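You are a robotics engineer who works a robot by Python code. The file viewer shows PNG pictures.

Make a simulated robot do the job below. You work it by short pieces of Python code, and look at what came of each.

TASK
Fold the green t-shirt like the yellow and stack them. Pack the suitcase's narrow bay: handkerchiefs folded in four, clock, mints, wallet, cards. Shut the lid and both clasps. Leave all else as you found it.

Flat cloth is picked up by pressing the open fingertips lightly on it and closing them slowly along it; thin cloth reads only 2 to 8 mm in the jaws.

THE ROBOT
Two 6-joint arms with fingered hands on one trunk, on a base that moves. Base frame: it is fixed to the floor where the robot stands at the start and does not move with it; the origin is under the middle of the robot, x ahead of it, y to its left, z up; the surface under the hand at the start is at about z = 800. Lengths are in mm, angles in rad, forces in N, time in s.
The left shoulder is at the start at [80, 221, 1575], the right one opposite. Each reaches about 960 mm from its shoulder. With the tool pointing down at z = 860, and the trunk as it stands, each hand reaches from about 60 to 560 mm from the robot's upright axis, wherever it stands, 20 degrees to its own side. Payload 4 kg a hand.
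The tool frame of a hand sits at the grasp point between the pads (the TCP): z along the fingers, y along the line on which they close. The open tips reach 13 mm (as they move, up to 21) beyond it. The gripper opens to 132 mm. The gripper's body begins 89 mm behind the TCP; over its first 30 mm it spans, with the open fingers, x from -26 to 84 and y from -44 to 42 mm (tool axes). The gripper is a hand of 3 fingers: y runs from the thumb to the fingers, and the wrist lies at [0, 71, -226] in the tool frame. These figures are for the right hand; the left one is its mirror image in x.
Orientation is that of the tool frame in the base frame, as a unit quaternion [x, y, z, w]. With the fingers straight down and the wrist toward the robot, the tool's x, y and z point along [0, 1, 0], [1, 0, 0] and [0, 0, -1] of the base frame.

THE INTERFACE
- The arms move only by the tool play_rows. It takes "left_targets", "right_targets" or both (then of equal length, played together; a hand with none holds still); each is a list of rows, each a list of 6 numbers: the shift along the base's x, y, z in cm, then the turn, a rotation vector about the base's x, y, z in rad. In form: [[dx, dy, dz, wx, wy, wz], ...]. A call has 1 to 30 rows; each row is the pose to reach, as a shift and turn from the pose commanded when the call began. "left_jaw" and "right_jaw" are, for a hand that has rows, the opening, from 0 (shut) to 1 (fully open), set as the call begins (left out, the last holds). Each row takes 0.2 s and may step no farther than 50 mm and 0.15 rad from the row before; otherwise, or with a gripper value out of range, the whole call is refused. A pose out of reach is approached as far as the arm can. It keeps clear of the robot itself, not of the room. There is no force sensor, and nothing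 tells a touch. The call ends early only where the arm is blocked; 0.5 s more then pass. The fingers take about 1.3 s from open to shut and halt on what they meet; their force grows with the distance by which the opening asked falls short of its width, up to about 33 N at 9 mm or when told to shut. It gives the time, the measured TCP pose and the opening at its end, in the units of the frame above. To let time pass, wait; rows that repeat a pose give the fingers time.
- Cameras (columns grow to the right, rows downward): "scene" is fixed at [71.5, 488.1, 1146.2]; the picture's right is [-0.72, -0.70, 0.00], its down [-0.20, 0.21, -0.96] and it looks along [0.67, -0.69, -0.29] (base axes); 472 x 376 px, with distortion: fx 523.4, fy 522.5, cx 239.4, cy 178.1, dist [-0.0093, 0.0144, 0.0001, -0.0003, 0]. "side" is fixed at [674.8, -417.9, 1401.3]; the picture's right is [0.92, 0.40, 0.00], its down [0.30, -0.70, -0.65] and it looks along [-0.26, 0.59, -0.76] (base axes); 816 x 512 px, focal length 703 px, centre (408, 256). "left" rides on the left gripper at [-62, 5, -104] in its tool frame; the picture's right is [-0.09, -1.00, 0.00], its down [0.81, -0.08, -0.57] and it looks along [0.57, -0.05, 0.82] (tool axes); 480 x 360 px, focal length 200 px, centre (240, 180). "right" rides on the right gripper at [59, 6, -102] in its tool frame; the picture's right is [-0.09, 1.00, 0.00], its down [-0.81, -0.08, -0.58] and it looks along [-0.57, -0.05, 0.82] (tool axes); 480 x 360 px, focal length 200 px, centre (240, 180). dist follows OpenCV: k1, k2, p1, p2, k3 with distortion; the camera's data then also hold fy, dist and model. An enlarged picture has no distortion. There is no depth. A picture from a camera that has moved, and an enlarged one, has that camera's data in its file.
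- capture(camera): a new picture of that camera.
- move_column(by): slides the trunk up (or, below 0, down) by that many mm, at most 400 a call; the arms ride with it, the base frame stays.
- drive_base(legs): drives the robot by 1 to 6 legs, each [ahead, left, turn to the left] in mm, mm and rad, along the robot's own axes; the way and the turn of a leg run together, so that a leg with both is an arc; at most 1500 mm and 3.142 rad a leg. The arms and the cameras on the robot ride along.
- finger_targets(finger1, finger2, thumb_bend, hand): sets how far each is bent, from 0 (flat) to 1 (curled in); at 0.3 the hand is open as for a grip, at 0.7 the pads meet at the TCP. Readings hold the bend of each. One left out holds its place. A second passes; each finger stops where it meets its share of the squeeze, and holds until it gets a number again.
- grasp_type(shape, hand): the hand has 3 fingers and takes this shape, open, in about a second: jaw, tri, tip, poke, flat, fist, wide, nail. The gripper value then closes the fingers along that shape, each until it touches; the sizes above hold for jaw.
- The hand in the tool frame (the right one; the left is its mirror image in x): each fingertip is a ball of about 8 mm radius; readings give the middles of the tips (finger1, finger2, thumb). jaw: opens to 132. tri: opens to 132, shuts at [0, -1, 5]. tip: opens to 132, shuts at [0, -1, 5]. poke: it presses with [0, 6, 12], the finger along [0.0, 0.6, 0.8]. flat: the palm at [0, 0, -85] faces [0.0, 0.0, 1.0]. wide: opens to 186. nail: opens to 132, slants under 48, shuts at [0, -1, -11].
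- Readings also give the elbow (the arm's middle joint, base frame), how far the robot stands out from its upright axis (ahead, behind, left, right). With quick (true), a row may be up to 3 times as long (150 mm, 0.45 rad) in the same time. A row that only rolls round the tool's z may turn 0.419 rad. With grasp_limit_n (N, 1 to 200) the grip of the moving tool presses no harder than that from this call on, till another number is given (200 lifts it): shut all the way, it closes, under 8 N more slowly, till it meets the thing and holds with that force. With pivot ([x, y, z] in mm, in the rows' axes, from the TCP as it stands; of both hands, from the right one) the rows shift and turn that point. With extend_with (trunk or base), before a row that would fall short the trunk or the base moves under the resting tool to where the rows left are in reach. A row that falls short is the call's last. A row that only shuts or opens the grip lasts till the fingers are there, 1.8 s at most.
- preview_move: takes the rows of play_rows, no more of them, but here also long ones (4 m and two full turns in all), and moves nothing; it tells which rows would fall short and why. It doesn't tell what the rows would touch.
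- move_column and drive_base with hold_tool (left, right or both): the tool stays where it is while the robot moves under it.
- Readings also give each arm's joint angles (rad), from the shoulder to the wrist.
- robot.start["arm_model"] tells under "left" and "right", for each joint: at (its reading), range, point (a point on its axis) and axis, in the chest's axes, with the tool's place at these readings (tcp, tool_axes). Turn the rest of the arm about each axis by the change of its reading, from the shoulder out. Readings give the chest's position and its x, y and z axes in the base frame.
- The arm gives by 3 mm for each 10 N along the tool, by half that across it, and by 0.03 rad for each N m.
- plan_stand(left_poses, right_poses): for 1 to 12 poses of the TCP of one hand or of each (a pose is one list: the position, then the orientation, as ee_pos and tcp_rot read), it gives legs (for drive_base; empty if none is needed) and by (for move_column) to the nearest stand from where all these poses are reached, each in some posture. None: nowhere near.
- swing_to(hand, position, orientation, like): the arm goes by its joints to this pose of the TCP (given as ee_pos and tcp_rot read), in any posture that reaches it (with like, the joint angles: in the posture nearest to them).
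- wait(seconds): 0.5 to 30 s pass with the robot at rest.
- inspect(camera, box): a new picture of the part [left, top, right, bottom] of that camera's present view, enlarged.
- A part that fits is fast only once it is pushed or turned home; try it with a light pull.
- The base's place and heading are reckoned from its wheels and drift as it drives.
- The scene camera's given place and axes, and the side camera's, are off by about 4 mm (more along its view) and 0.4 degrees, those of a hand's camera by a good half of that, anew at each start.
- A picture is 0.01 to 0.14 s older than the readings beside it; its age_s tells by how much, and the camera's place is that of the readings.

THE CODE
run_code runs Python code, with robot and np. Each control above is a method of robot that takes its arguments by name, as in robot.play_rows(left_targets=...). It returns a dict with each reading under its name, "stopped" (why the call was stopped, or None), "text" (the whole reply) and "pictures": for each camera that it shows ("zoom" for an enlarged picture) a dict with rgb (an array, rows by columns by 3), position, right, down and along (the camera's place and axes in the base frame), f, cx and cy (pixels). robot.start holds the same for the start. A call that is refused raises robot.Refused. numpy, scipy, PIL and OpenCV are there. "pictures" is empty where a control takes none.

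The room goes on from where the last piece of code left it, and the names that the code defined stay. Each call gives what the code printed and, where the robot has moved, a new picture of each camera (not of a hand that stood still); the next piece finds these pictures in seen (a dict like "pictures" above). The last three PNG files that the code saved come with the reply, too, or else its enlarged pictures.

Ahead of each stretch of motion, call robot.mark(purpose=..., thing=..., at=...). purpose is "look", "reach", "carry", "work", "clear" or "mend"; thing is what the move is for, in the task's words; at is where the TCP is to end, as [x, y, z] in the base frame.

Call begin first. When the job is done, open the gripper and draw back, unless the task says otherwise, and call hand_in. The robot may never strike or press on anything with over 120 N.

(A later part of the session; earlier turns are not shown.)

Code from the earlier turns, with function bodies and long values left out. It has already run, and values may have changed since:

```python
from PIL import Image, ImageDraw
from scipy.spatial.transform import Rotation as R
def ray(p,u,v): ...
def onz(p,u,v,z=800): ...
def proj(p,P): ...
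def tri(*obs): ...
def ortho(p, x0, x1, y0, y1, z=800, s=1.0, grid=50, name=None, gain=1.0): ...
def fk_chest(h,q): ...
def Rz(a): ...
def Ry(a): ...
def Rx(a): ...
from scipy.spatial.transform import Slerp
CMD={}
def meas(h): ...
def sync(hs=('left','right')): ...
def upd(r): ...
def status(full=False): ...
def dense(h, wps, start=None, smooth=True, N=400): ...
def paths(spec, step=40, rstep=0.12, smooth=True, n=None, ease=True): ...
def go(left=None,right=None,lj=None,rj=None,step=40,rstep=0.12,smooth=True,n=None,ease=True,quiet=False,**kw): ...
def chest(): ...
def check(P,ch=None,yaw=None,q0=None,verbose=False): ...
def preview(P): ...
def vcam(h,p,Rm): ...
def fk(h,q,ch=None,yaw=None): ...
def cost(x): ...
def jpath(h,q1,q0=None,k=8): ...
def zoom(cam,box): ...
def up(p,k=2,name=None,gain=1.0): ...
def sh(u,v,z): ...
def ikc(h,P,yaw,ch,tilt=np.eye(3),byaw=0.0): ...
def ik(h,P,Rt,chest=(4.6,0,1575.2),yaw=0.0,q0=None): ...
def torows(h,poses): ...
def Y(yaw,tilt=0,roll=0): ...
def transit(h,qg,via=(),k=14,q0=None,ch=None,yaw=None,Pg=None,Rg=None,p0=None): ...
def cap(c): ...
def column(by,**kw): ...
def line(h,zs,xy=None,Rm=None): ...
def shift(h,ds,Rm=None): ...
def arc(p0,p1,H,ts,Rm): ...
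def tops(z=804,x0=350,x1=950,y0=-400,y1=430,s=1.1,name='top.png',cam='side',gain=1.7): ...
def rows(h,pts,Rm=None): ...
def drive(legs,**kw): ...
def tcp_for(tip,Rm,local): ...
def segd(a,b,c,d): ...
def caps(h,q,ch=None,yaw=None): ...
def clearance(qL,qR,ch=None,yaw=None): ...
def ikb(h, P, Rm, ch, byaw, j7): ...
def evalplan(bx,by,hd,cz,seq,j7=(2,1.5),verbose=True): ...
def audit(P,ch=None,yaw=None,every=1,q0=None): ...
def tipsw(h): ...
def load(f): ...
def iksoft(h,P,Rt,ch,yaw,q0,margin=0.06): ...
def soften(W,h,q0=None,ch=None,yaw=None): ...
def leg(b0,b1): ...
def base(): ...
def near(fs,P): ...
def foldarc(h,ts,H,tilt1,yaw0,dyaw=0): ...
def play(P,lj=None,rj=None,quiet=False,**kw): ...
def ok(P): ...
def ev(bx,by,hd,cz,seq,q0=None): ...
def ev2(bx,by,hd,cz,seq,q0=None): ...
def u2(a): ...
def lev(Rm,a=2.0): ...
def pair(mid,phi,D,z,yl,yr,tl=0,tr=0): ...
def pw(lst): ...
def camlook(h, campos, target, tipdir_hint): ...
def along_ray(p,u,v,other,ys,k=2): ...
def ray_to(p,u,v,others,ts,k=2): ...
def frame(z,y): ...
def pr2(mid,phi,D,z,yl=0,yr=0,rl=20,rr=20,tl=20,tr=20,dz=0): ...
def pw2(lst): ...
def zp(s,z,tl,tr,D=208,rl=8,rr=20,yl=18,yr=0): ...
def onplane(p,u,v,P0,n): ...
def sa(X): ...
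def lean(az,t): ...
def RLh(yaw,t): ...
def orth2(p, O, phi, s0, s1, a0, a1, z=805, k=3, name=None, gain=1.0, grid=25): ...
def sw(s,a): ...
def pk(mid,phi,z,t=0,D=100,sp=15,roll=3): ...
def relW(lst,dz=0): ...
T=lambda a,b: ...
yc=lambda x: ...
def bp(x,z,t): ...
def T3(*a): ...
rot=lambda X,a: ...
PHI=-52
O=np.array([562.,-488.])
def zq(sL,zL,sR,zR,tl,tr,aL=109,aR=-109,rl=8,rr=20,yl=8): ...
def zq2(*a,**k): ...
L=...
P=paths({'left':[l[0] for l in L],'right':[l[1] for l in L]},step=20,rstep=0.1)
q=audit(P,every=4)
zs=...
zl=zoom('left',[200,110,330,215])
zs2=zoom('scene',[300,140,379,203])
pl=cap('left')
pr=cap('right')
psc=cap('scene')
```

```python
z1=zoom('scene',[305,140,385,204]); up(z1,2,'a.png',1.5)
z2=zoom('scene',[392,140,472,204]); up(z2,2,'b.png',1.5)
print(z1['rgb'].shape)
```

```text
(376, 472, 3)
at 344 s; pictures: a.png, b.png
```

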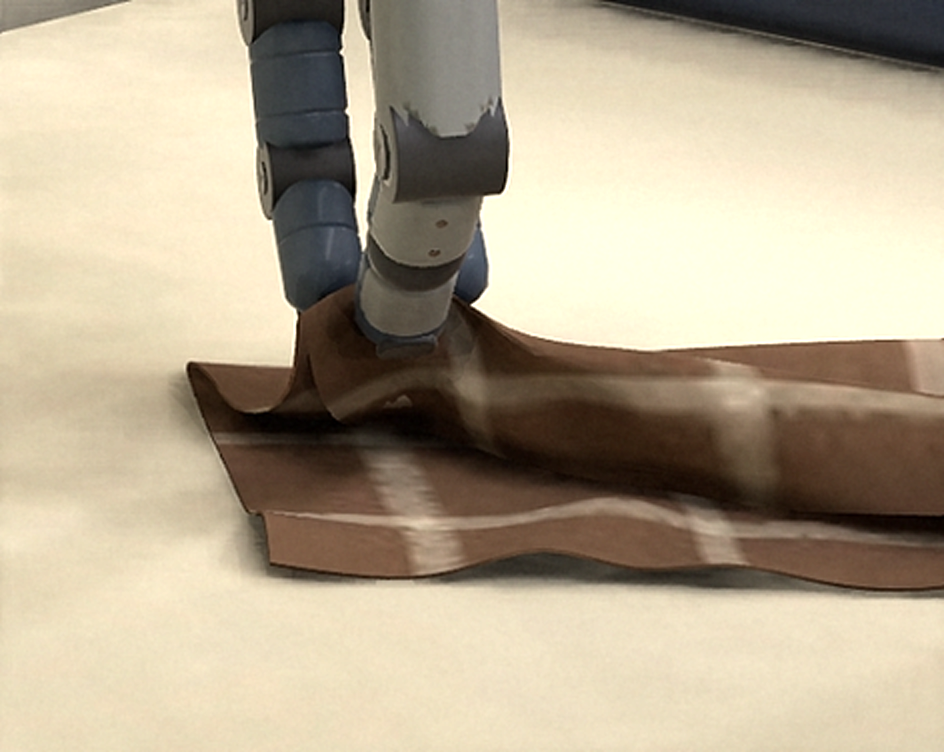

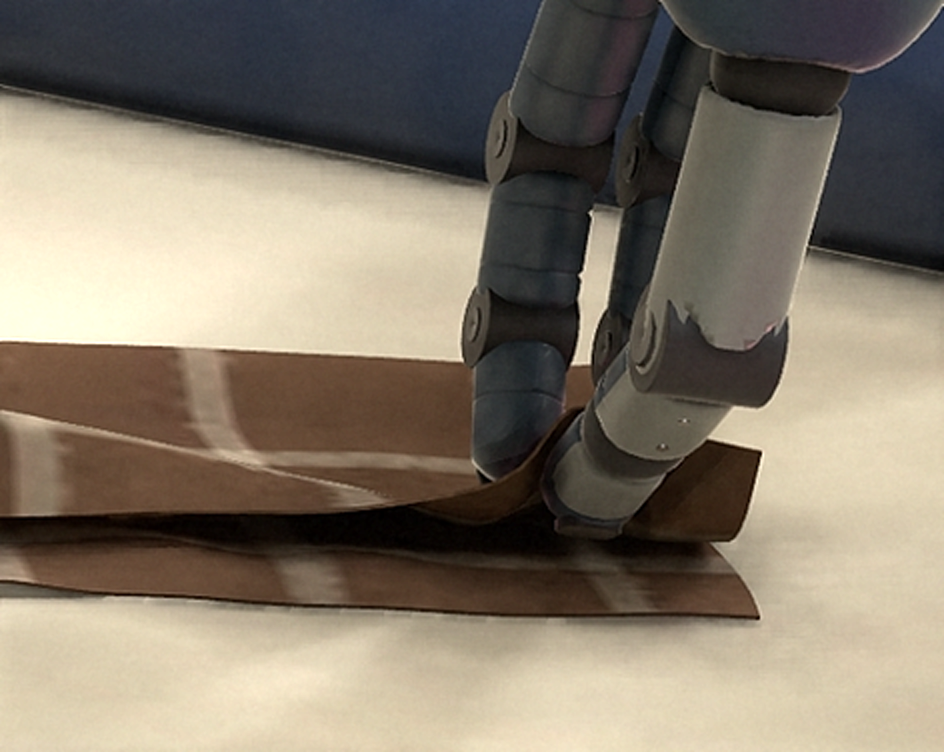

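```python
L,Rr=zq2(57,853,27,826,4,12,120,-96,4,6)
L1,_=zq2(66,851,27,826,7,12,120,-96,4,6)
P=paths({'left':[L1,L]},step=10,rstep=0.05)
print(len(P['left']),ok(P)); audit(P,2)
```

```text
4 True
0  l [ 699. -466.  843.] z[ 0.  -0.2 -1. ] e509 dq1.61 low-60 | (249, 'upper-upper')
1  l [ 698. -464.  850.] z[ 0.  -0.1 -1. ] e515 dq0.01 low-60 | (249, 'upper-upper')
2  l [ 694. -459.  853.] z[-0.  -0.1 -1. ] e520 dq0.02 low-60 | (250, 'upper-upper')
3  l [ 692. -456.  853.] z[-0.  -0.1 -1. ] e521 dq0.01 low-60 | (250, 'upper-upper')
at 344 s; pictures: scene, side
```

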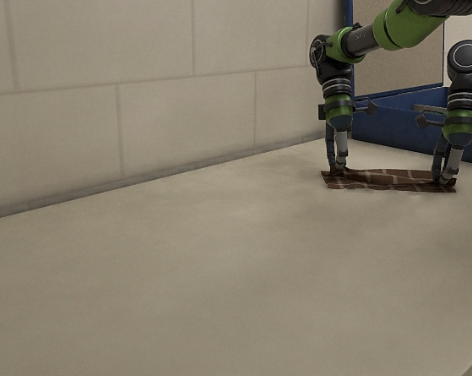

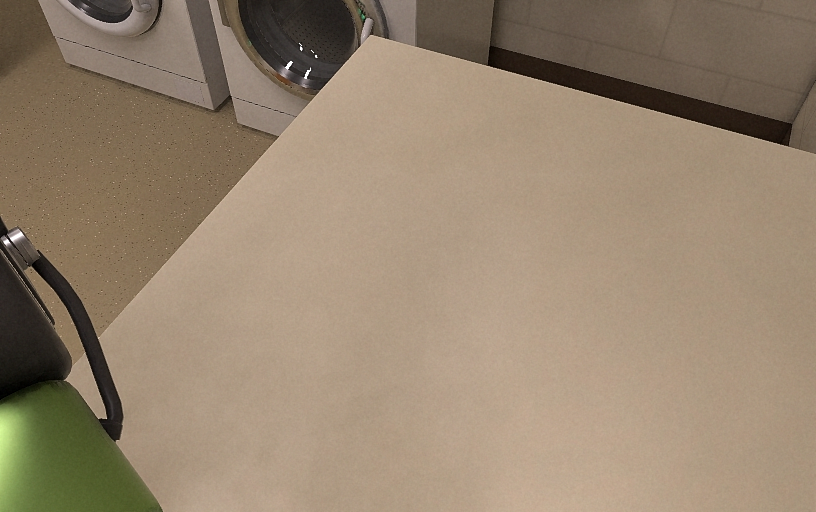

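```python
audit(P,every=2)
robot.mark(purpose='work',thing='brown handkerchief',at=[float(v) for v in L[0]])
play(P)
z1=zoom('scene',[305,140,385,204]); up(z1,2,'a.png',1.5)
pl=cap('left'); pr=cap('right'); up(pl,2,'b.png',2.2)
```

```text
0  l [ 699. -466.  843.] z[ 0.  -0.2 -1. ] e0 dq0.01 low868 | (78, 'cam-cam')
2  l [ 694. -459.  853.] z[-0.  -0.1 -1. ] e0 dq0.03 low880 | (79, 'cam-cam')
3  l [ 692. -456.  853.] z[-0.  -0.1 -1. ] e0 dq0.01 low881 | (78, 'cam-cam')
t=345.3 base=[148.5, -488.7, -0.018] chest=[151.4, -489.3, 1499.9] stopped=None
 left p=[ 691.7 -459.2  853.6] d=[ 0.  -3.5  0.6] dR=0.005 w=0.0 q=[-0.38  0.56  0.    0.76 -0.17 -1.95 -0.41]
 right p=[ 503.3 -569.   824.8] d=[ 0.3 -4.8 -1.2] dR=0.006 w=0.0 q=[-0.41 -0.22  0.    1.71  0.49 -1.53  1.23]
at 345 s; pictures: scene, left, side, a.png, b.png
```

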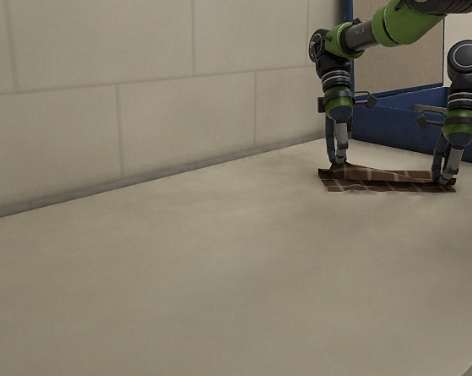

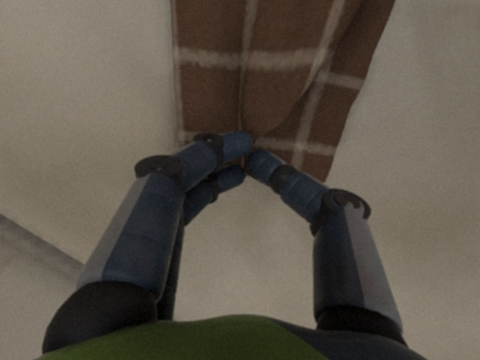

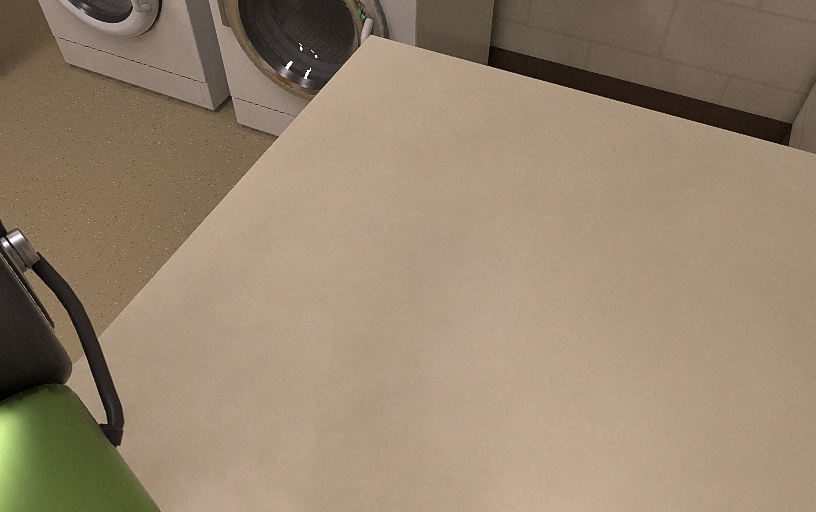

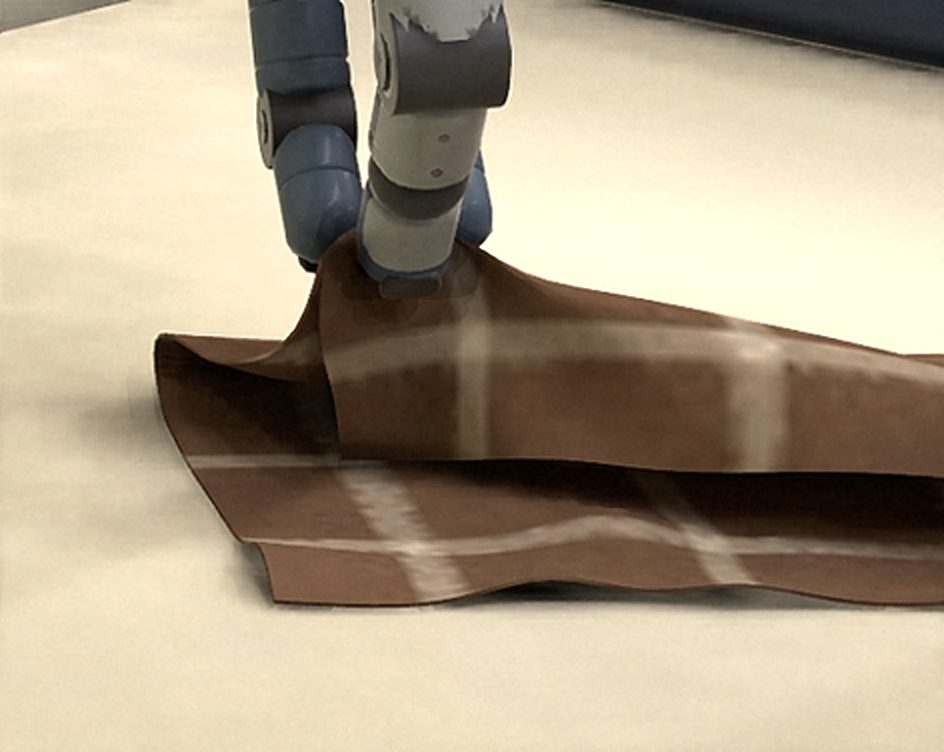

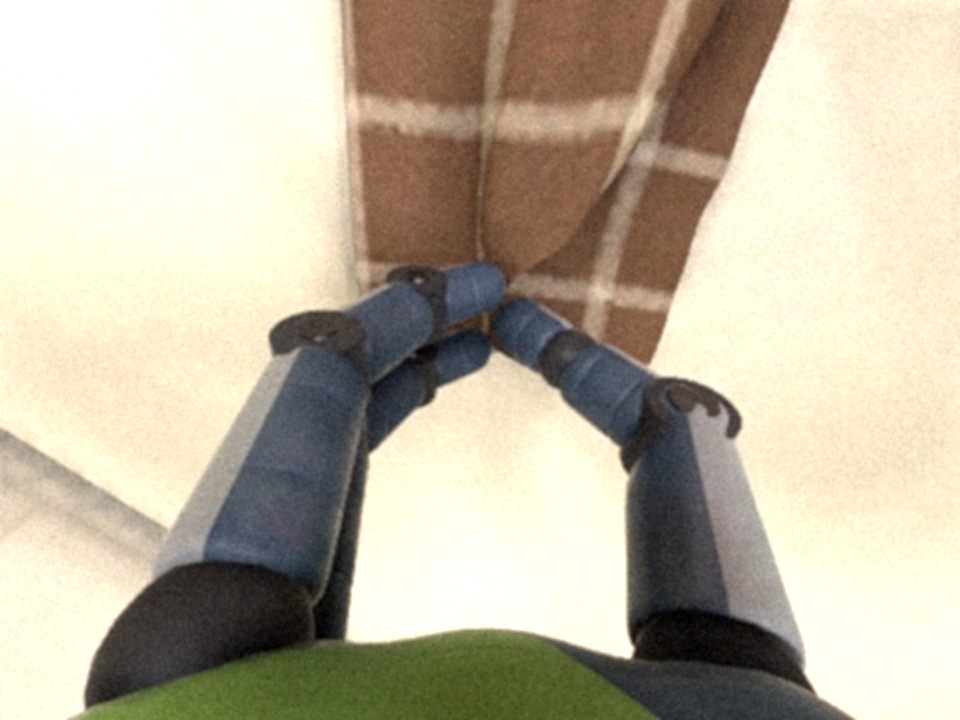

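```python
for nm,(u,v),z in [('lowL',(272,603),802),('lowmid',(850,606),802),('flapcorner',(343,459),812),('flapmid',(700,471),812),('foldtop',(160,337),820),('foldbot',(158,400),803),('str1',(245,541),805),('str2',(190,461),802)]:
    print(nm,sa(onz(z1,u/2,v/2,z)))
i1=orth2(pl,O,PHI,-60,180,-160,180,z=805,k=3,gain=2.0); i2=orth2(pr,O,PHI,-60,180,-160,180,z=805,k=3,gain=1.3)
Image.fromarray(i1).save('a.png'); Image.fromarray(i2).save('b.png')
z2=zoom('scene',[305,110,465,238]); up(z2,2,'c.png',1.5)
```

```text
lowL [-22. 144. 802.]
lowmid [-12.  42. 802.]
flapcorner [ 35. 128. 812.]
flapmid [ 35.  63. 812.]
foldtop [ 86. 161. 820.]
foldbot [101. 160. 803.]
str1 [  5. 148. 805.]
str2 [ 64. 155. 802.]
at 345 s; pictures: a.png, b.png, c.png
```

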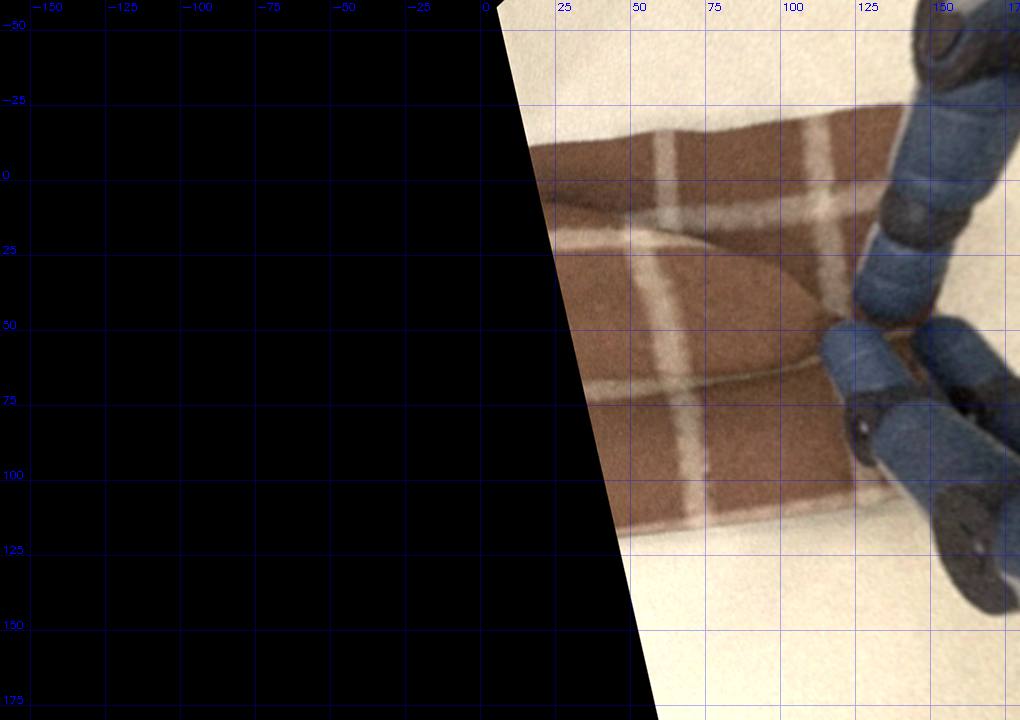

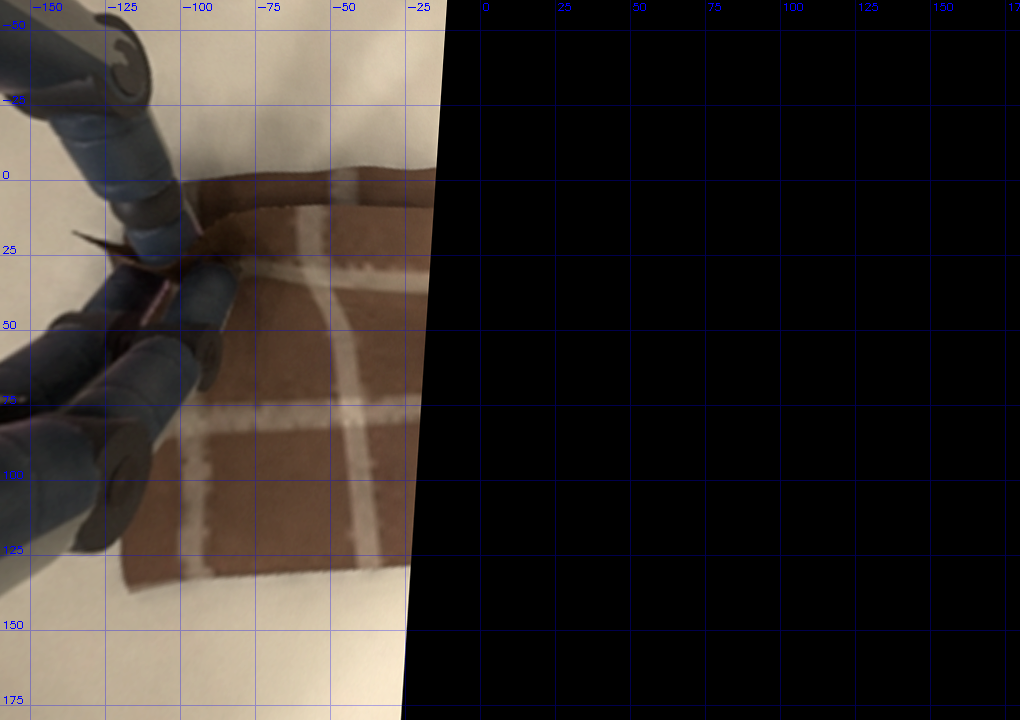

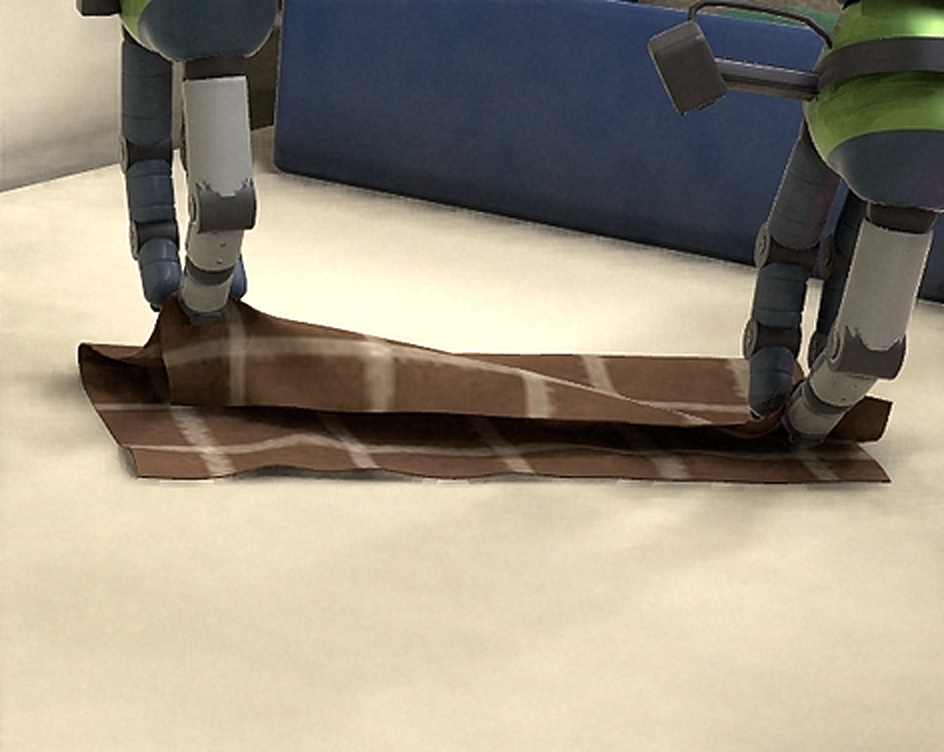

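```python
L1,_=zq2(58,840,27,826,5,12,119,-96,4,6)
L,_=zq2(58,823,27,826,5,12,117,-96,4,6)
P=paths({'left':[L1,L]},step=9,rstep=0.05)
assert ok(P)
robot.mark(purpose='work',thing='brown handkerchief',at=[float(v) for v in L[0]])
play(P)
z1=zoom('scene',[305,140,385,204]); up(z1,2,'a.png',1.5)
z2=zoom('scene',[305,110,465,238]); up(z2,2,'c.png',1.5)
pl=cap('left'); up(pl,2,'b.png',2.2)
```

```text
t=346.7 base=[148.5, -488.7, -0.018] chest=[151.5, -489.4, 1500.0] stopped=None
 left p=[ 690.  -461.8  823.6] d=[ 0.1 -3.4  0.6] dR=0.006 w=0.0 q=[-0.38  0.61  0.    0.59 -0.16 -1.8  -0.38]
 right p=[ 503.2 -569.   824.7] d=[ 0.2 -4.8 -1.3] dR=0.005 w=0.0 q=[-0.41 -0.22  0.    1.71  0.49 -1.53  1.23]
at 347 s; pictures: scene, left, side, a.png, c.png, b.png
```

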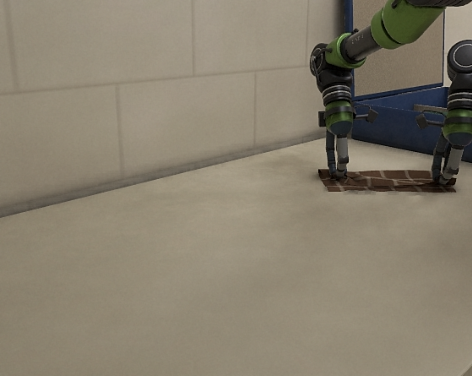

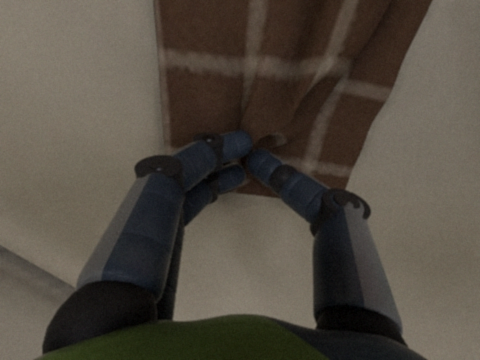

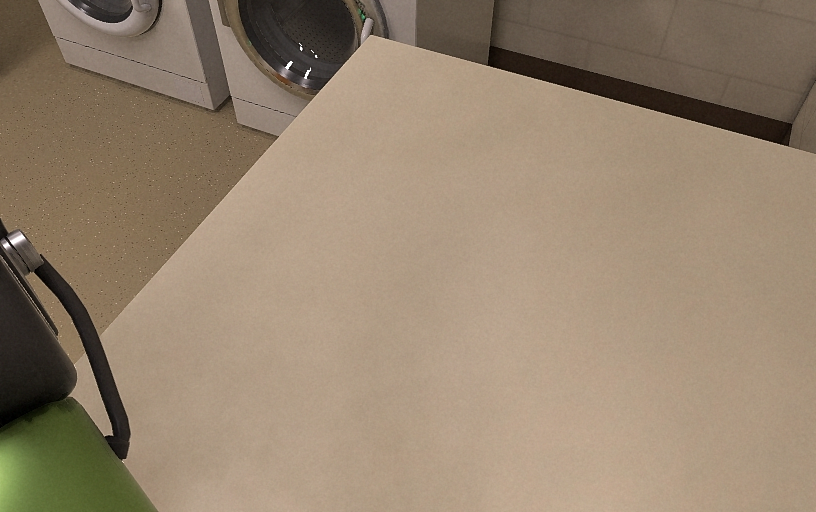

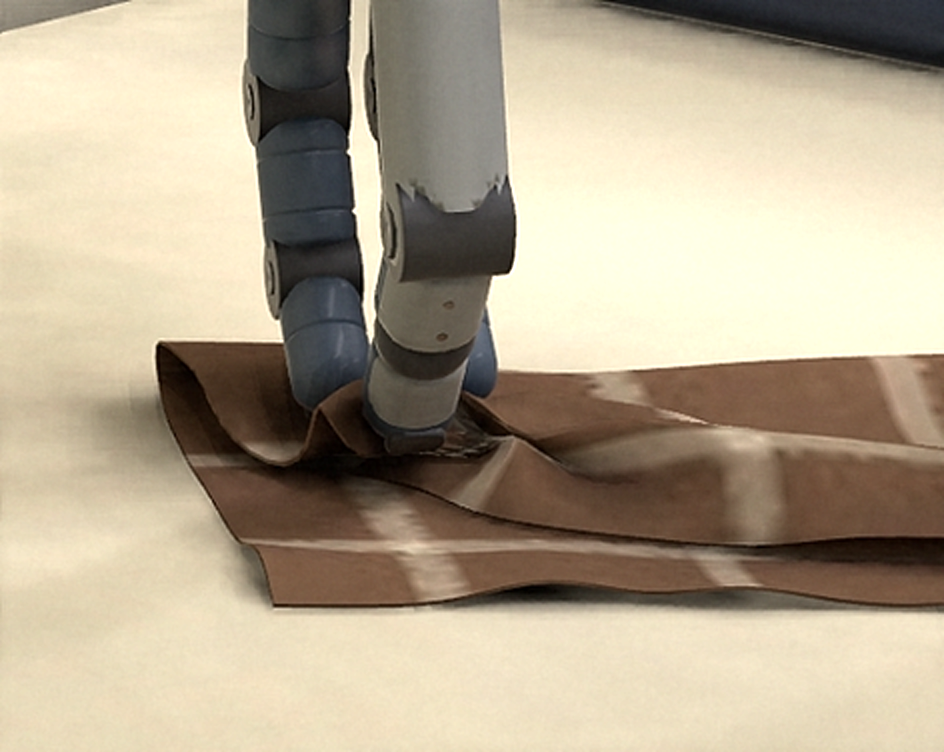

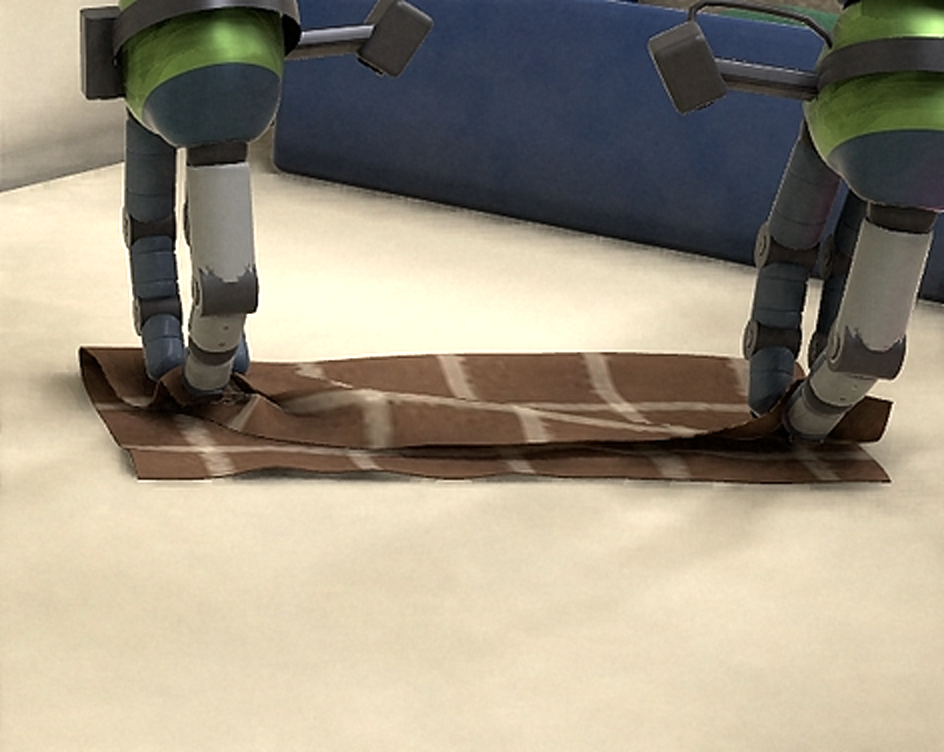

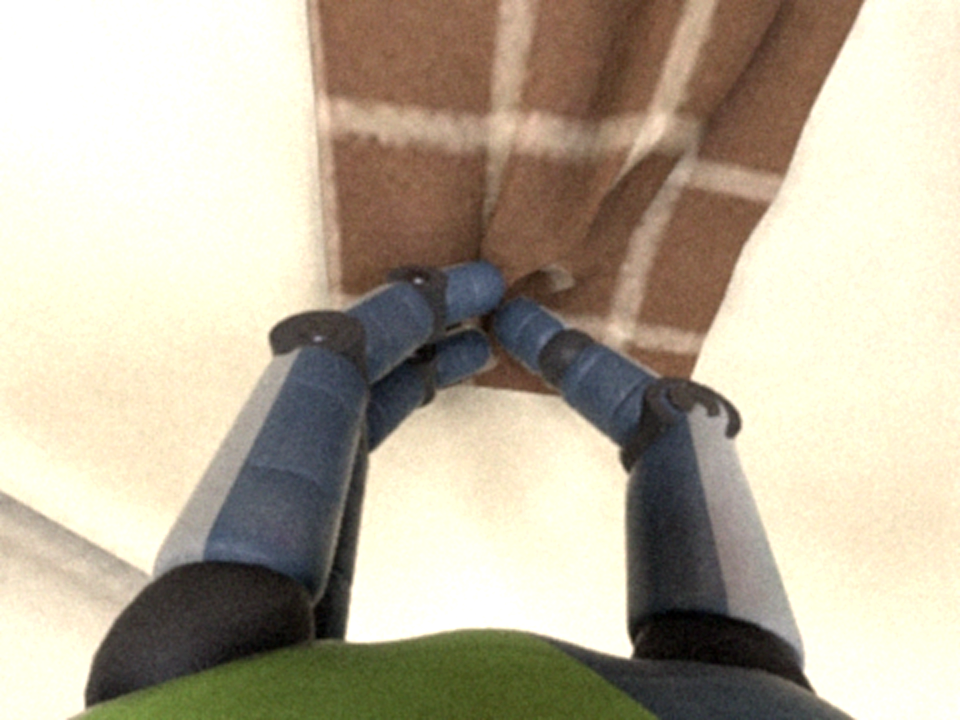

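```python
A=zq2(50,828,22,827,5,12,118,-96,4,6)
B=zq2(40,836,16,832,5,12,120,-96,4,6)
P=paths({'left':[A[0],B[0]],'right':[A[1],B[1]]},step=7,rstep=0.05)
print(len(P['left']))
assert ok(P)
robot.mark(purpose='clear',thing='brown handkerchief',at=[float(v) for v in B[0][0]])
play(P,lj=0.3,rj=0.3)
z1=zoom('scene',[305,140,385,204]); up(z1,2,'a.png',1.5)
z2=zoom('scene',[305,110,465,238]); up(z2,2,'c.png',1.5)
pl=cap('left'); up(pl,2,'b.png',2.2)
```

```text
5
t=348.0 base=[148.5, -488.7, -0.018] chest=[151.2, -489.2, 1499.9] stopped=None
 left p=[ 681.3 -445.9  836.2] d=[ 0.1 -3.6  0.2] dR=0.004 w=39.2 q=[-0.36  0.51  0.    0.81 -0.17 -1.92 -0.42]
 right p=[ 496.3 -560.5  830.3] d=[ 0.1 -5.  -1.7] dR=0.007 w=39.5 q=[-0.44 -0.23  0.    1.74  0.49 -1.53  1.27]
at 348 s; pictures: scene, right, left, side, a.png, c.png, b.png
```

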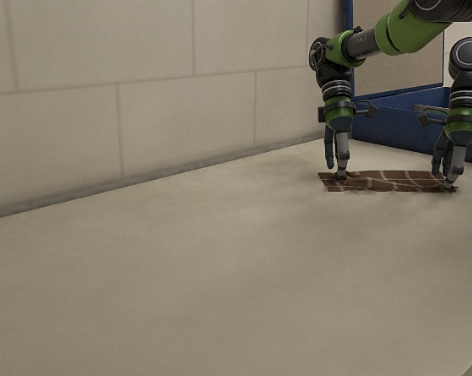

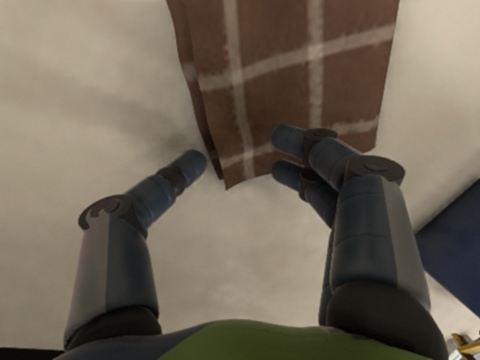

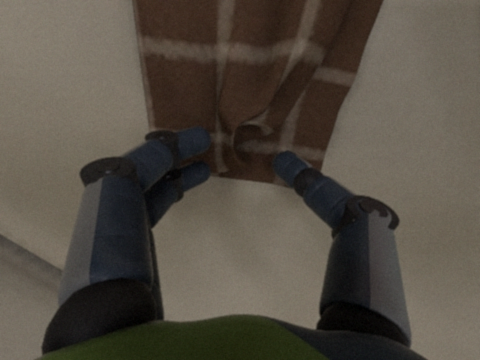

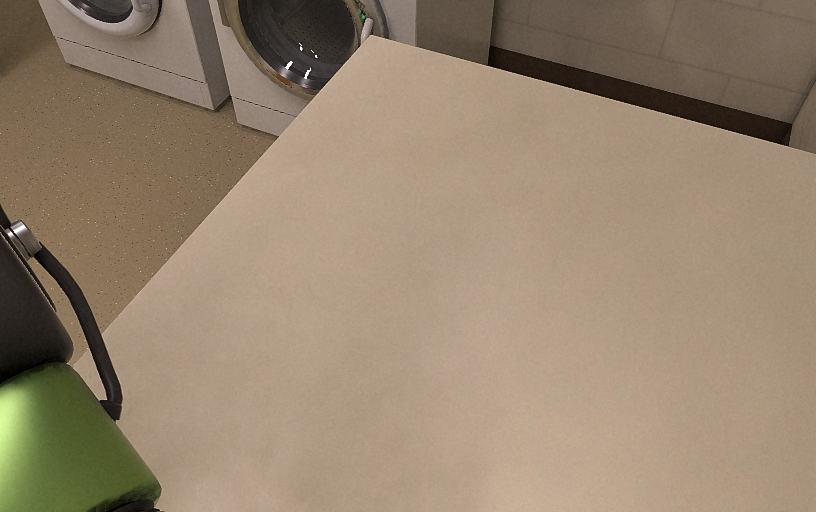

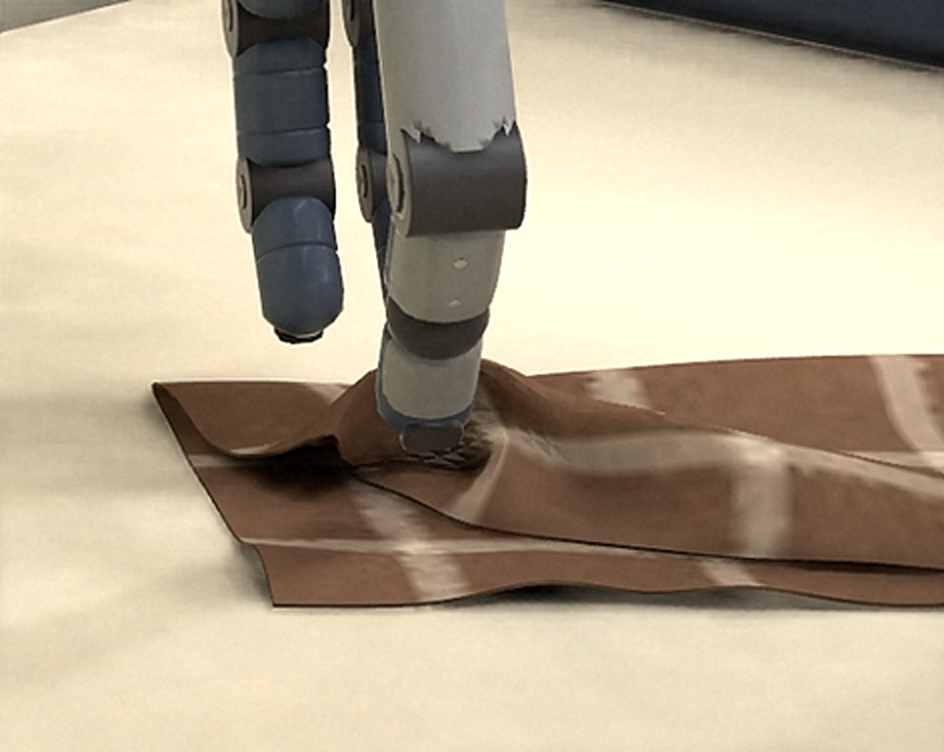

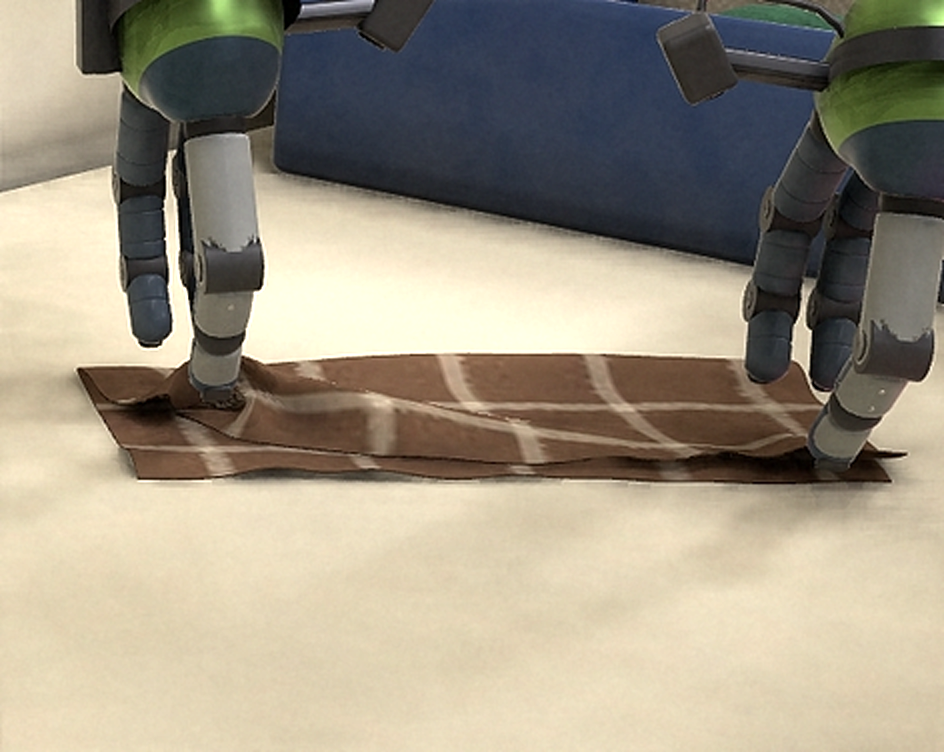

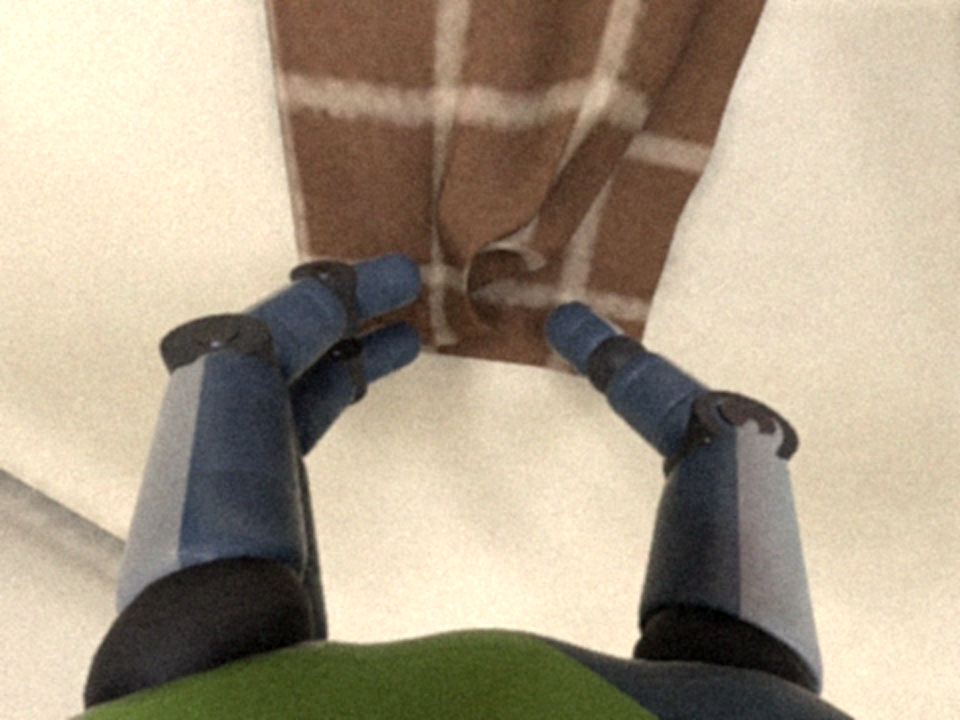

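```python
az=-46.3; y0=az-90
cL=sw(6,11); cR=sw(106,21)
RLp=lev(Y(y0-15),1.2); RRp=lev(Y(y0+15),1.2)
pL,RL0=CMD['left']; pR,RR0=CMD['right']
def mixR(Ra,Rb,t): return Slerp([0,1],R.from_matrix([Ra,Rb]))(t).as_matrix()
zt=885
WL=[(np.array([*(pL[:2]+[-8,2]),868]),mixR(RL0,RLp,0.12)),(np.array([*sw(-5,75),zt]),mixR(RL0,RLp,0.6)),(np.array([*(cL+[0,4]+u2(az+180)*4),zt]),RLp)]
WR=[(np.array([*(pR[:2]+[4,-6]),862]),mixR(RR0,RRp,0.12)),(np.array([*sw(95,-55),zt]),mixR(RR0,RRp,0.6)),(np.array([*(cR+[0,4]+u2(az)*4),zt]),RRp)]
P=paths({'left':WL,'right':WR},step=40,rstep=0.14)
print(len(P['left']),ok(P)); q=audit(P,every=1); print(np.round(q['left'],2),np.round(q['right'],2))
```

```text
15 True
0  l [ 679. -442.  850.] z[-0.  -0.1 -1. ] e0 dq0.09 low877 | r [ 497. -557.  845.] z[ 0.2 -0.1 -1. ] e0 dq0.07 low867 | (62, 'cam-cam')
1  l [ 674. -440.  867.] z[-0.  -0.1 -1. ] e0 dq0.14 low895 | r [ 500. -561.  861.] z[ 0.2 -0.1 -1. ] e0 dq0.08 low885 | (53, 'cam-cam')
2  l [ 667. -440.  872.] z[-0.  -0.1 -1. ] e0 dq0.13 low900 | r [ 505. -566.  868.] z[ 0.2 -0.1 -1. ] e0 dq0.06 low892 | (49, 'cam-cam')
3  l [ 660. -439.  876.] z[-0.  -0.1 -1. ] e0 dq0.12 low904 | r [ 514. -572.  873.] z[ 0.1 -0.1 -1. ] e0 dq0.05 low897 | (51, 'cam-cam')
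4  l [ 652. -439.  880.] z[-0.  -0.1 -1. ] e0 dq0.12 low907 | r [ 525. -579.  877.] z[ 0.1 -0.1 -1. ] e0 dq0.05 low902 | (63, 'cam-cam')
5  l [ 643. -438.  882.] z[-0.  -0.1 -1. ] e0 dq0.11 low910 | r [ 539. -586.  881.] z[ 0.1 -0.1 -1. ] e0 dq0.05 low906 | (49, 'wrist-wrist')
6  l [ 634. -438.  884.] z[-0.  -0.1 -1. ] e0 dq0.11 low911 | r [ 553. -592.  883.] z[ 0.1 -0.1 -1. ] e0 dq0.05 low910 | (33, 'wrist-wrist')
7  l [ 625. -438.  885.] z[-0.  -0.1 -1. ] e0 dq0.10 low913 | r [ 566. -596.  885.] z[ 0.1 -0.1 -1. ] e0 dq0.06 low911 | (20, 'wrist-neck')
8  l [ 617. -438.  885.] z[-0.  -0.1 -1. ] e0 dq0.10 low913 | r [ 579. -597.  885.] z[ 0.1 -0.1 -1. ] e0 dq0.06 low912 | (12, 'wrist-neck')
9  l [ 609. -440.  885.] z[-0. -0. -1.] e0 dq0.09 low913 | r [ 591. -595.  885.] z[ 0.  -0.1 -1. ] e0 dq0.07 low913 | (8, 'wrist-neck')
10  l [ 600. -446.  885.] z[-0. -0. -1.] e0 dq0.09 low913 | r [ 603. -590.  885.] z[ 0.  -0.1 -1. ] e0 dq0.08 low913 | (5, 'wrist-wrist')
11  l [ 592. -454.  885.] z[-0. -0. -1.] e0 dq0.08 low914 | r [ 615. -583.  885.] z[ 0.  -0.1 -1. ] e0 dq0.09 low914 | (1, 'wrist-wrist')
12  l [ 584. -463.  885.] z[-0. -0. -1.] e0 dq0.08 low914 | r [ 628. -574.  885.] z[ 0. -0. -1.] e0 dq0.09 low914 | (1, 'wrist-wrist')
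13  l [ 576. -474.  885.] z[-0. -0. -1.] e0 dq0.08 low914 | r [ 640. -564.  885.] z[-0. -0. -1.] e0 dq0.10 low914 | (5, 'wrist-wrist')
14  l [ 572. -479.  885.] z[-0. -0. -1.] e0 dq0.04 low914 | r [ 647. -557.  885.] z[-0. -0. -1.] e0 dq0.05 low914 | (4, 'wrist-fore')
[-0.69 -0.03  0.    1.67 -0.63 -1.41 -1.9 ] [-0.27  0.05  0.    1.58  0.5  -1.16  2.27]
at 348 s; pictures: scene, side
```

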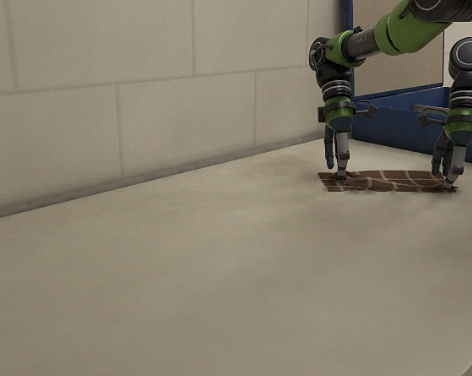

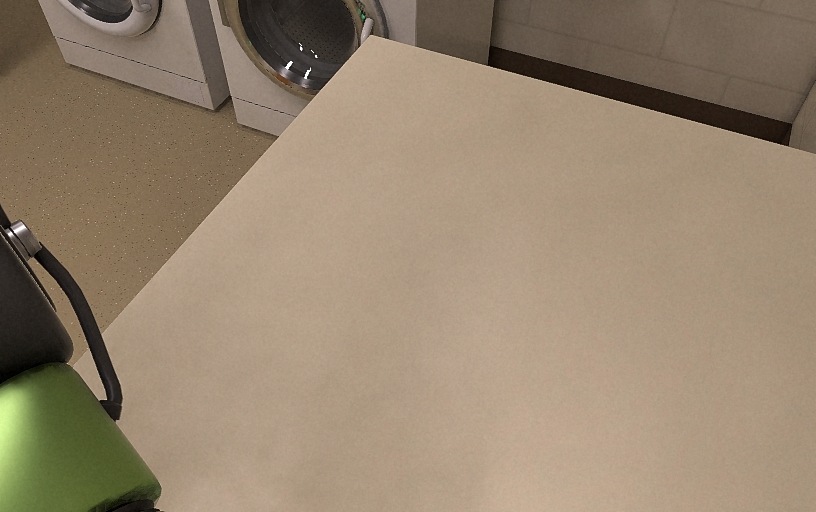

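```python
WL=[(np.array([*(pL[:2]+[-6,6]),868]),mixR(RL0,RLp,0.12)),(np.array([*sw(-18,72),zt]),mixR(RL0,RLp,0.6)),(np.array([*(cL+[0,4]+u2(az+180)*10),zt]),RLp)]
WR=[(np.array([*(pR[:2]+[4,-8]),862]),mixR(RR0,RRp,0.12)),(np.array([*sw(106,-55),zt]),mixR(RR0,RRp,0.6)),(np.array([*(cR+[0,4]+u2(az)*10),zt]),RRp)]
P=paths({'left':WL,'right':WR},step=40,rstep=0.14)
assert ok(P); q=audit(P,every=3)
robot.mark(purpose='reach',thing='brown handkerchief',at=[float(v) for v in WL[-1][0]])
play(P,lj=0.35,rj=0.35)
pl=cap('left'); pr=cap('right')
i1=orth2(pl,O,PHI,-60,180,-160,180,z=805,k=3,gain=2.0,name='a.png'); i2=orth2(pr,O,PHI,-60,180,-160,180,z=805,k=3,gain=1.3,name='b.png')
z2=zoom('scene',[305,110,465,238]); up(z2,2,'c.png',1.5)
```

```text
0  l [ 680. -440.  850.] z[-0.  -0.1 -1. ] e0 dq0.09 low877 | r [ 497. -558.  845.] z[ 0.2 -0.1 -1. ] e0 dq0.07 low867 | (64, 'cam-cam')
3  l [ 661. -433.  876.] z[-0.  -0.1 -1. ] e0 dq0.13 low904 | r [ 515. -577.  873.] z[ 0.1 -0.1 -1. ] e0 dq0.05 low897 | (60, 'cam-cam')
6  l [ 626. -430.  884.] z[-0.  -0.1 -1. ] e0 dq0.11 low911 | r [ 558. -600.  883.] z[ 0.1 -0.1 -1. ] e0 dq0.05 low910 | (38, 'wrist-neck')
9  l [ 598. -432.  885.] z[-0. -0. -1.] e0 dq0.09 low913 | r [ 598. -603.  885.] z[ 0.  -0.1 -1. ] e0 dq0.07 low913 | (23, 'wrist-neck')
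12  l [ 577. -457.  885.] z[-0. -0. -1.] e0 dq0.08 low914 | r [ 633. -581.  885.] z[ 0. -0. -1.] e0 dq0.09 low914 | (19, 'wrist-wrist')
14  l [ 567. -475.  885.] z[-0. -0. -1.] e0 dq0.04 low914 | r [ 651. -562.  885.] z[-0. -0. -1.] e0 dq0.05 low914 | (14, 'wrist-fore')
t=351.7 base=[148.5, -488.7, -0.018] chest=[151.0, -489.2, 1499.9] stopped=None
 left p=[ 567.5 -478.2  885.6] d=[ 0.  -3.5  0.6] dR=0.006 w=46.2 q=[-0.7  -0.04  0.    1.69 -0.64 -1.42 -1.9 ]
 right p=[ 650.3 -566.3  883.5] d=[-0.4 -4.5 -1.5] dR=0.007 w=45.1 q=[-0.24  0.05  0.    1.58  0.52 -1.18  2.25]
at 352 s; pictures: scene, right, left, side, a.png, b.png, c.png
```

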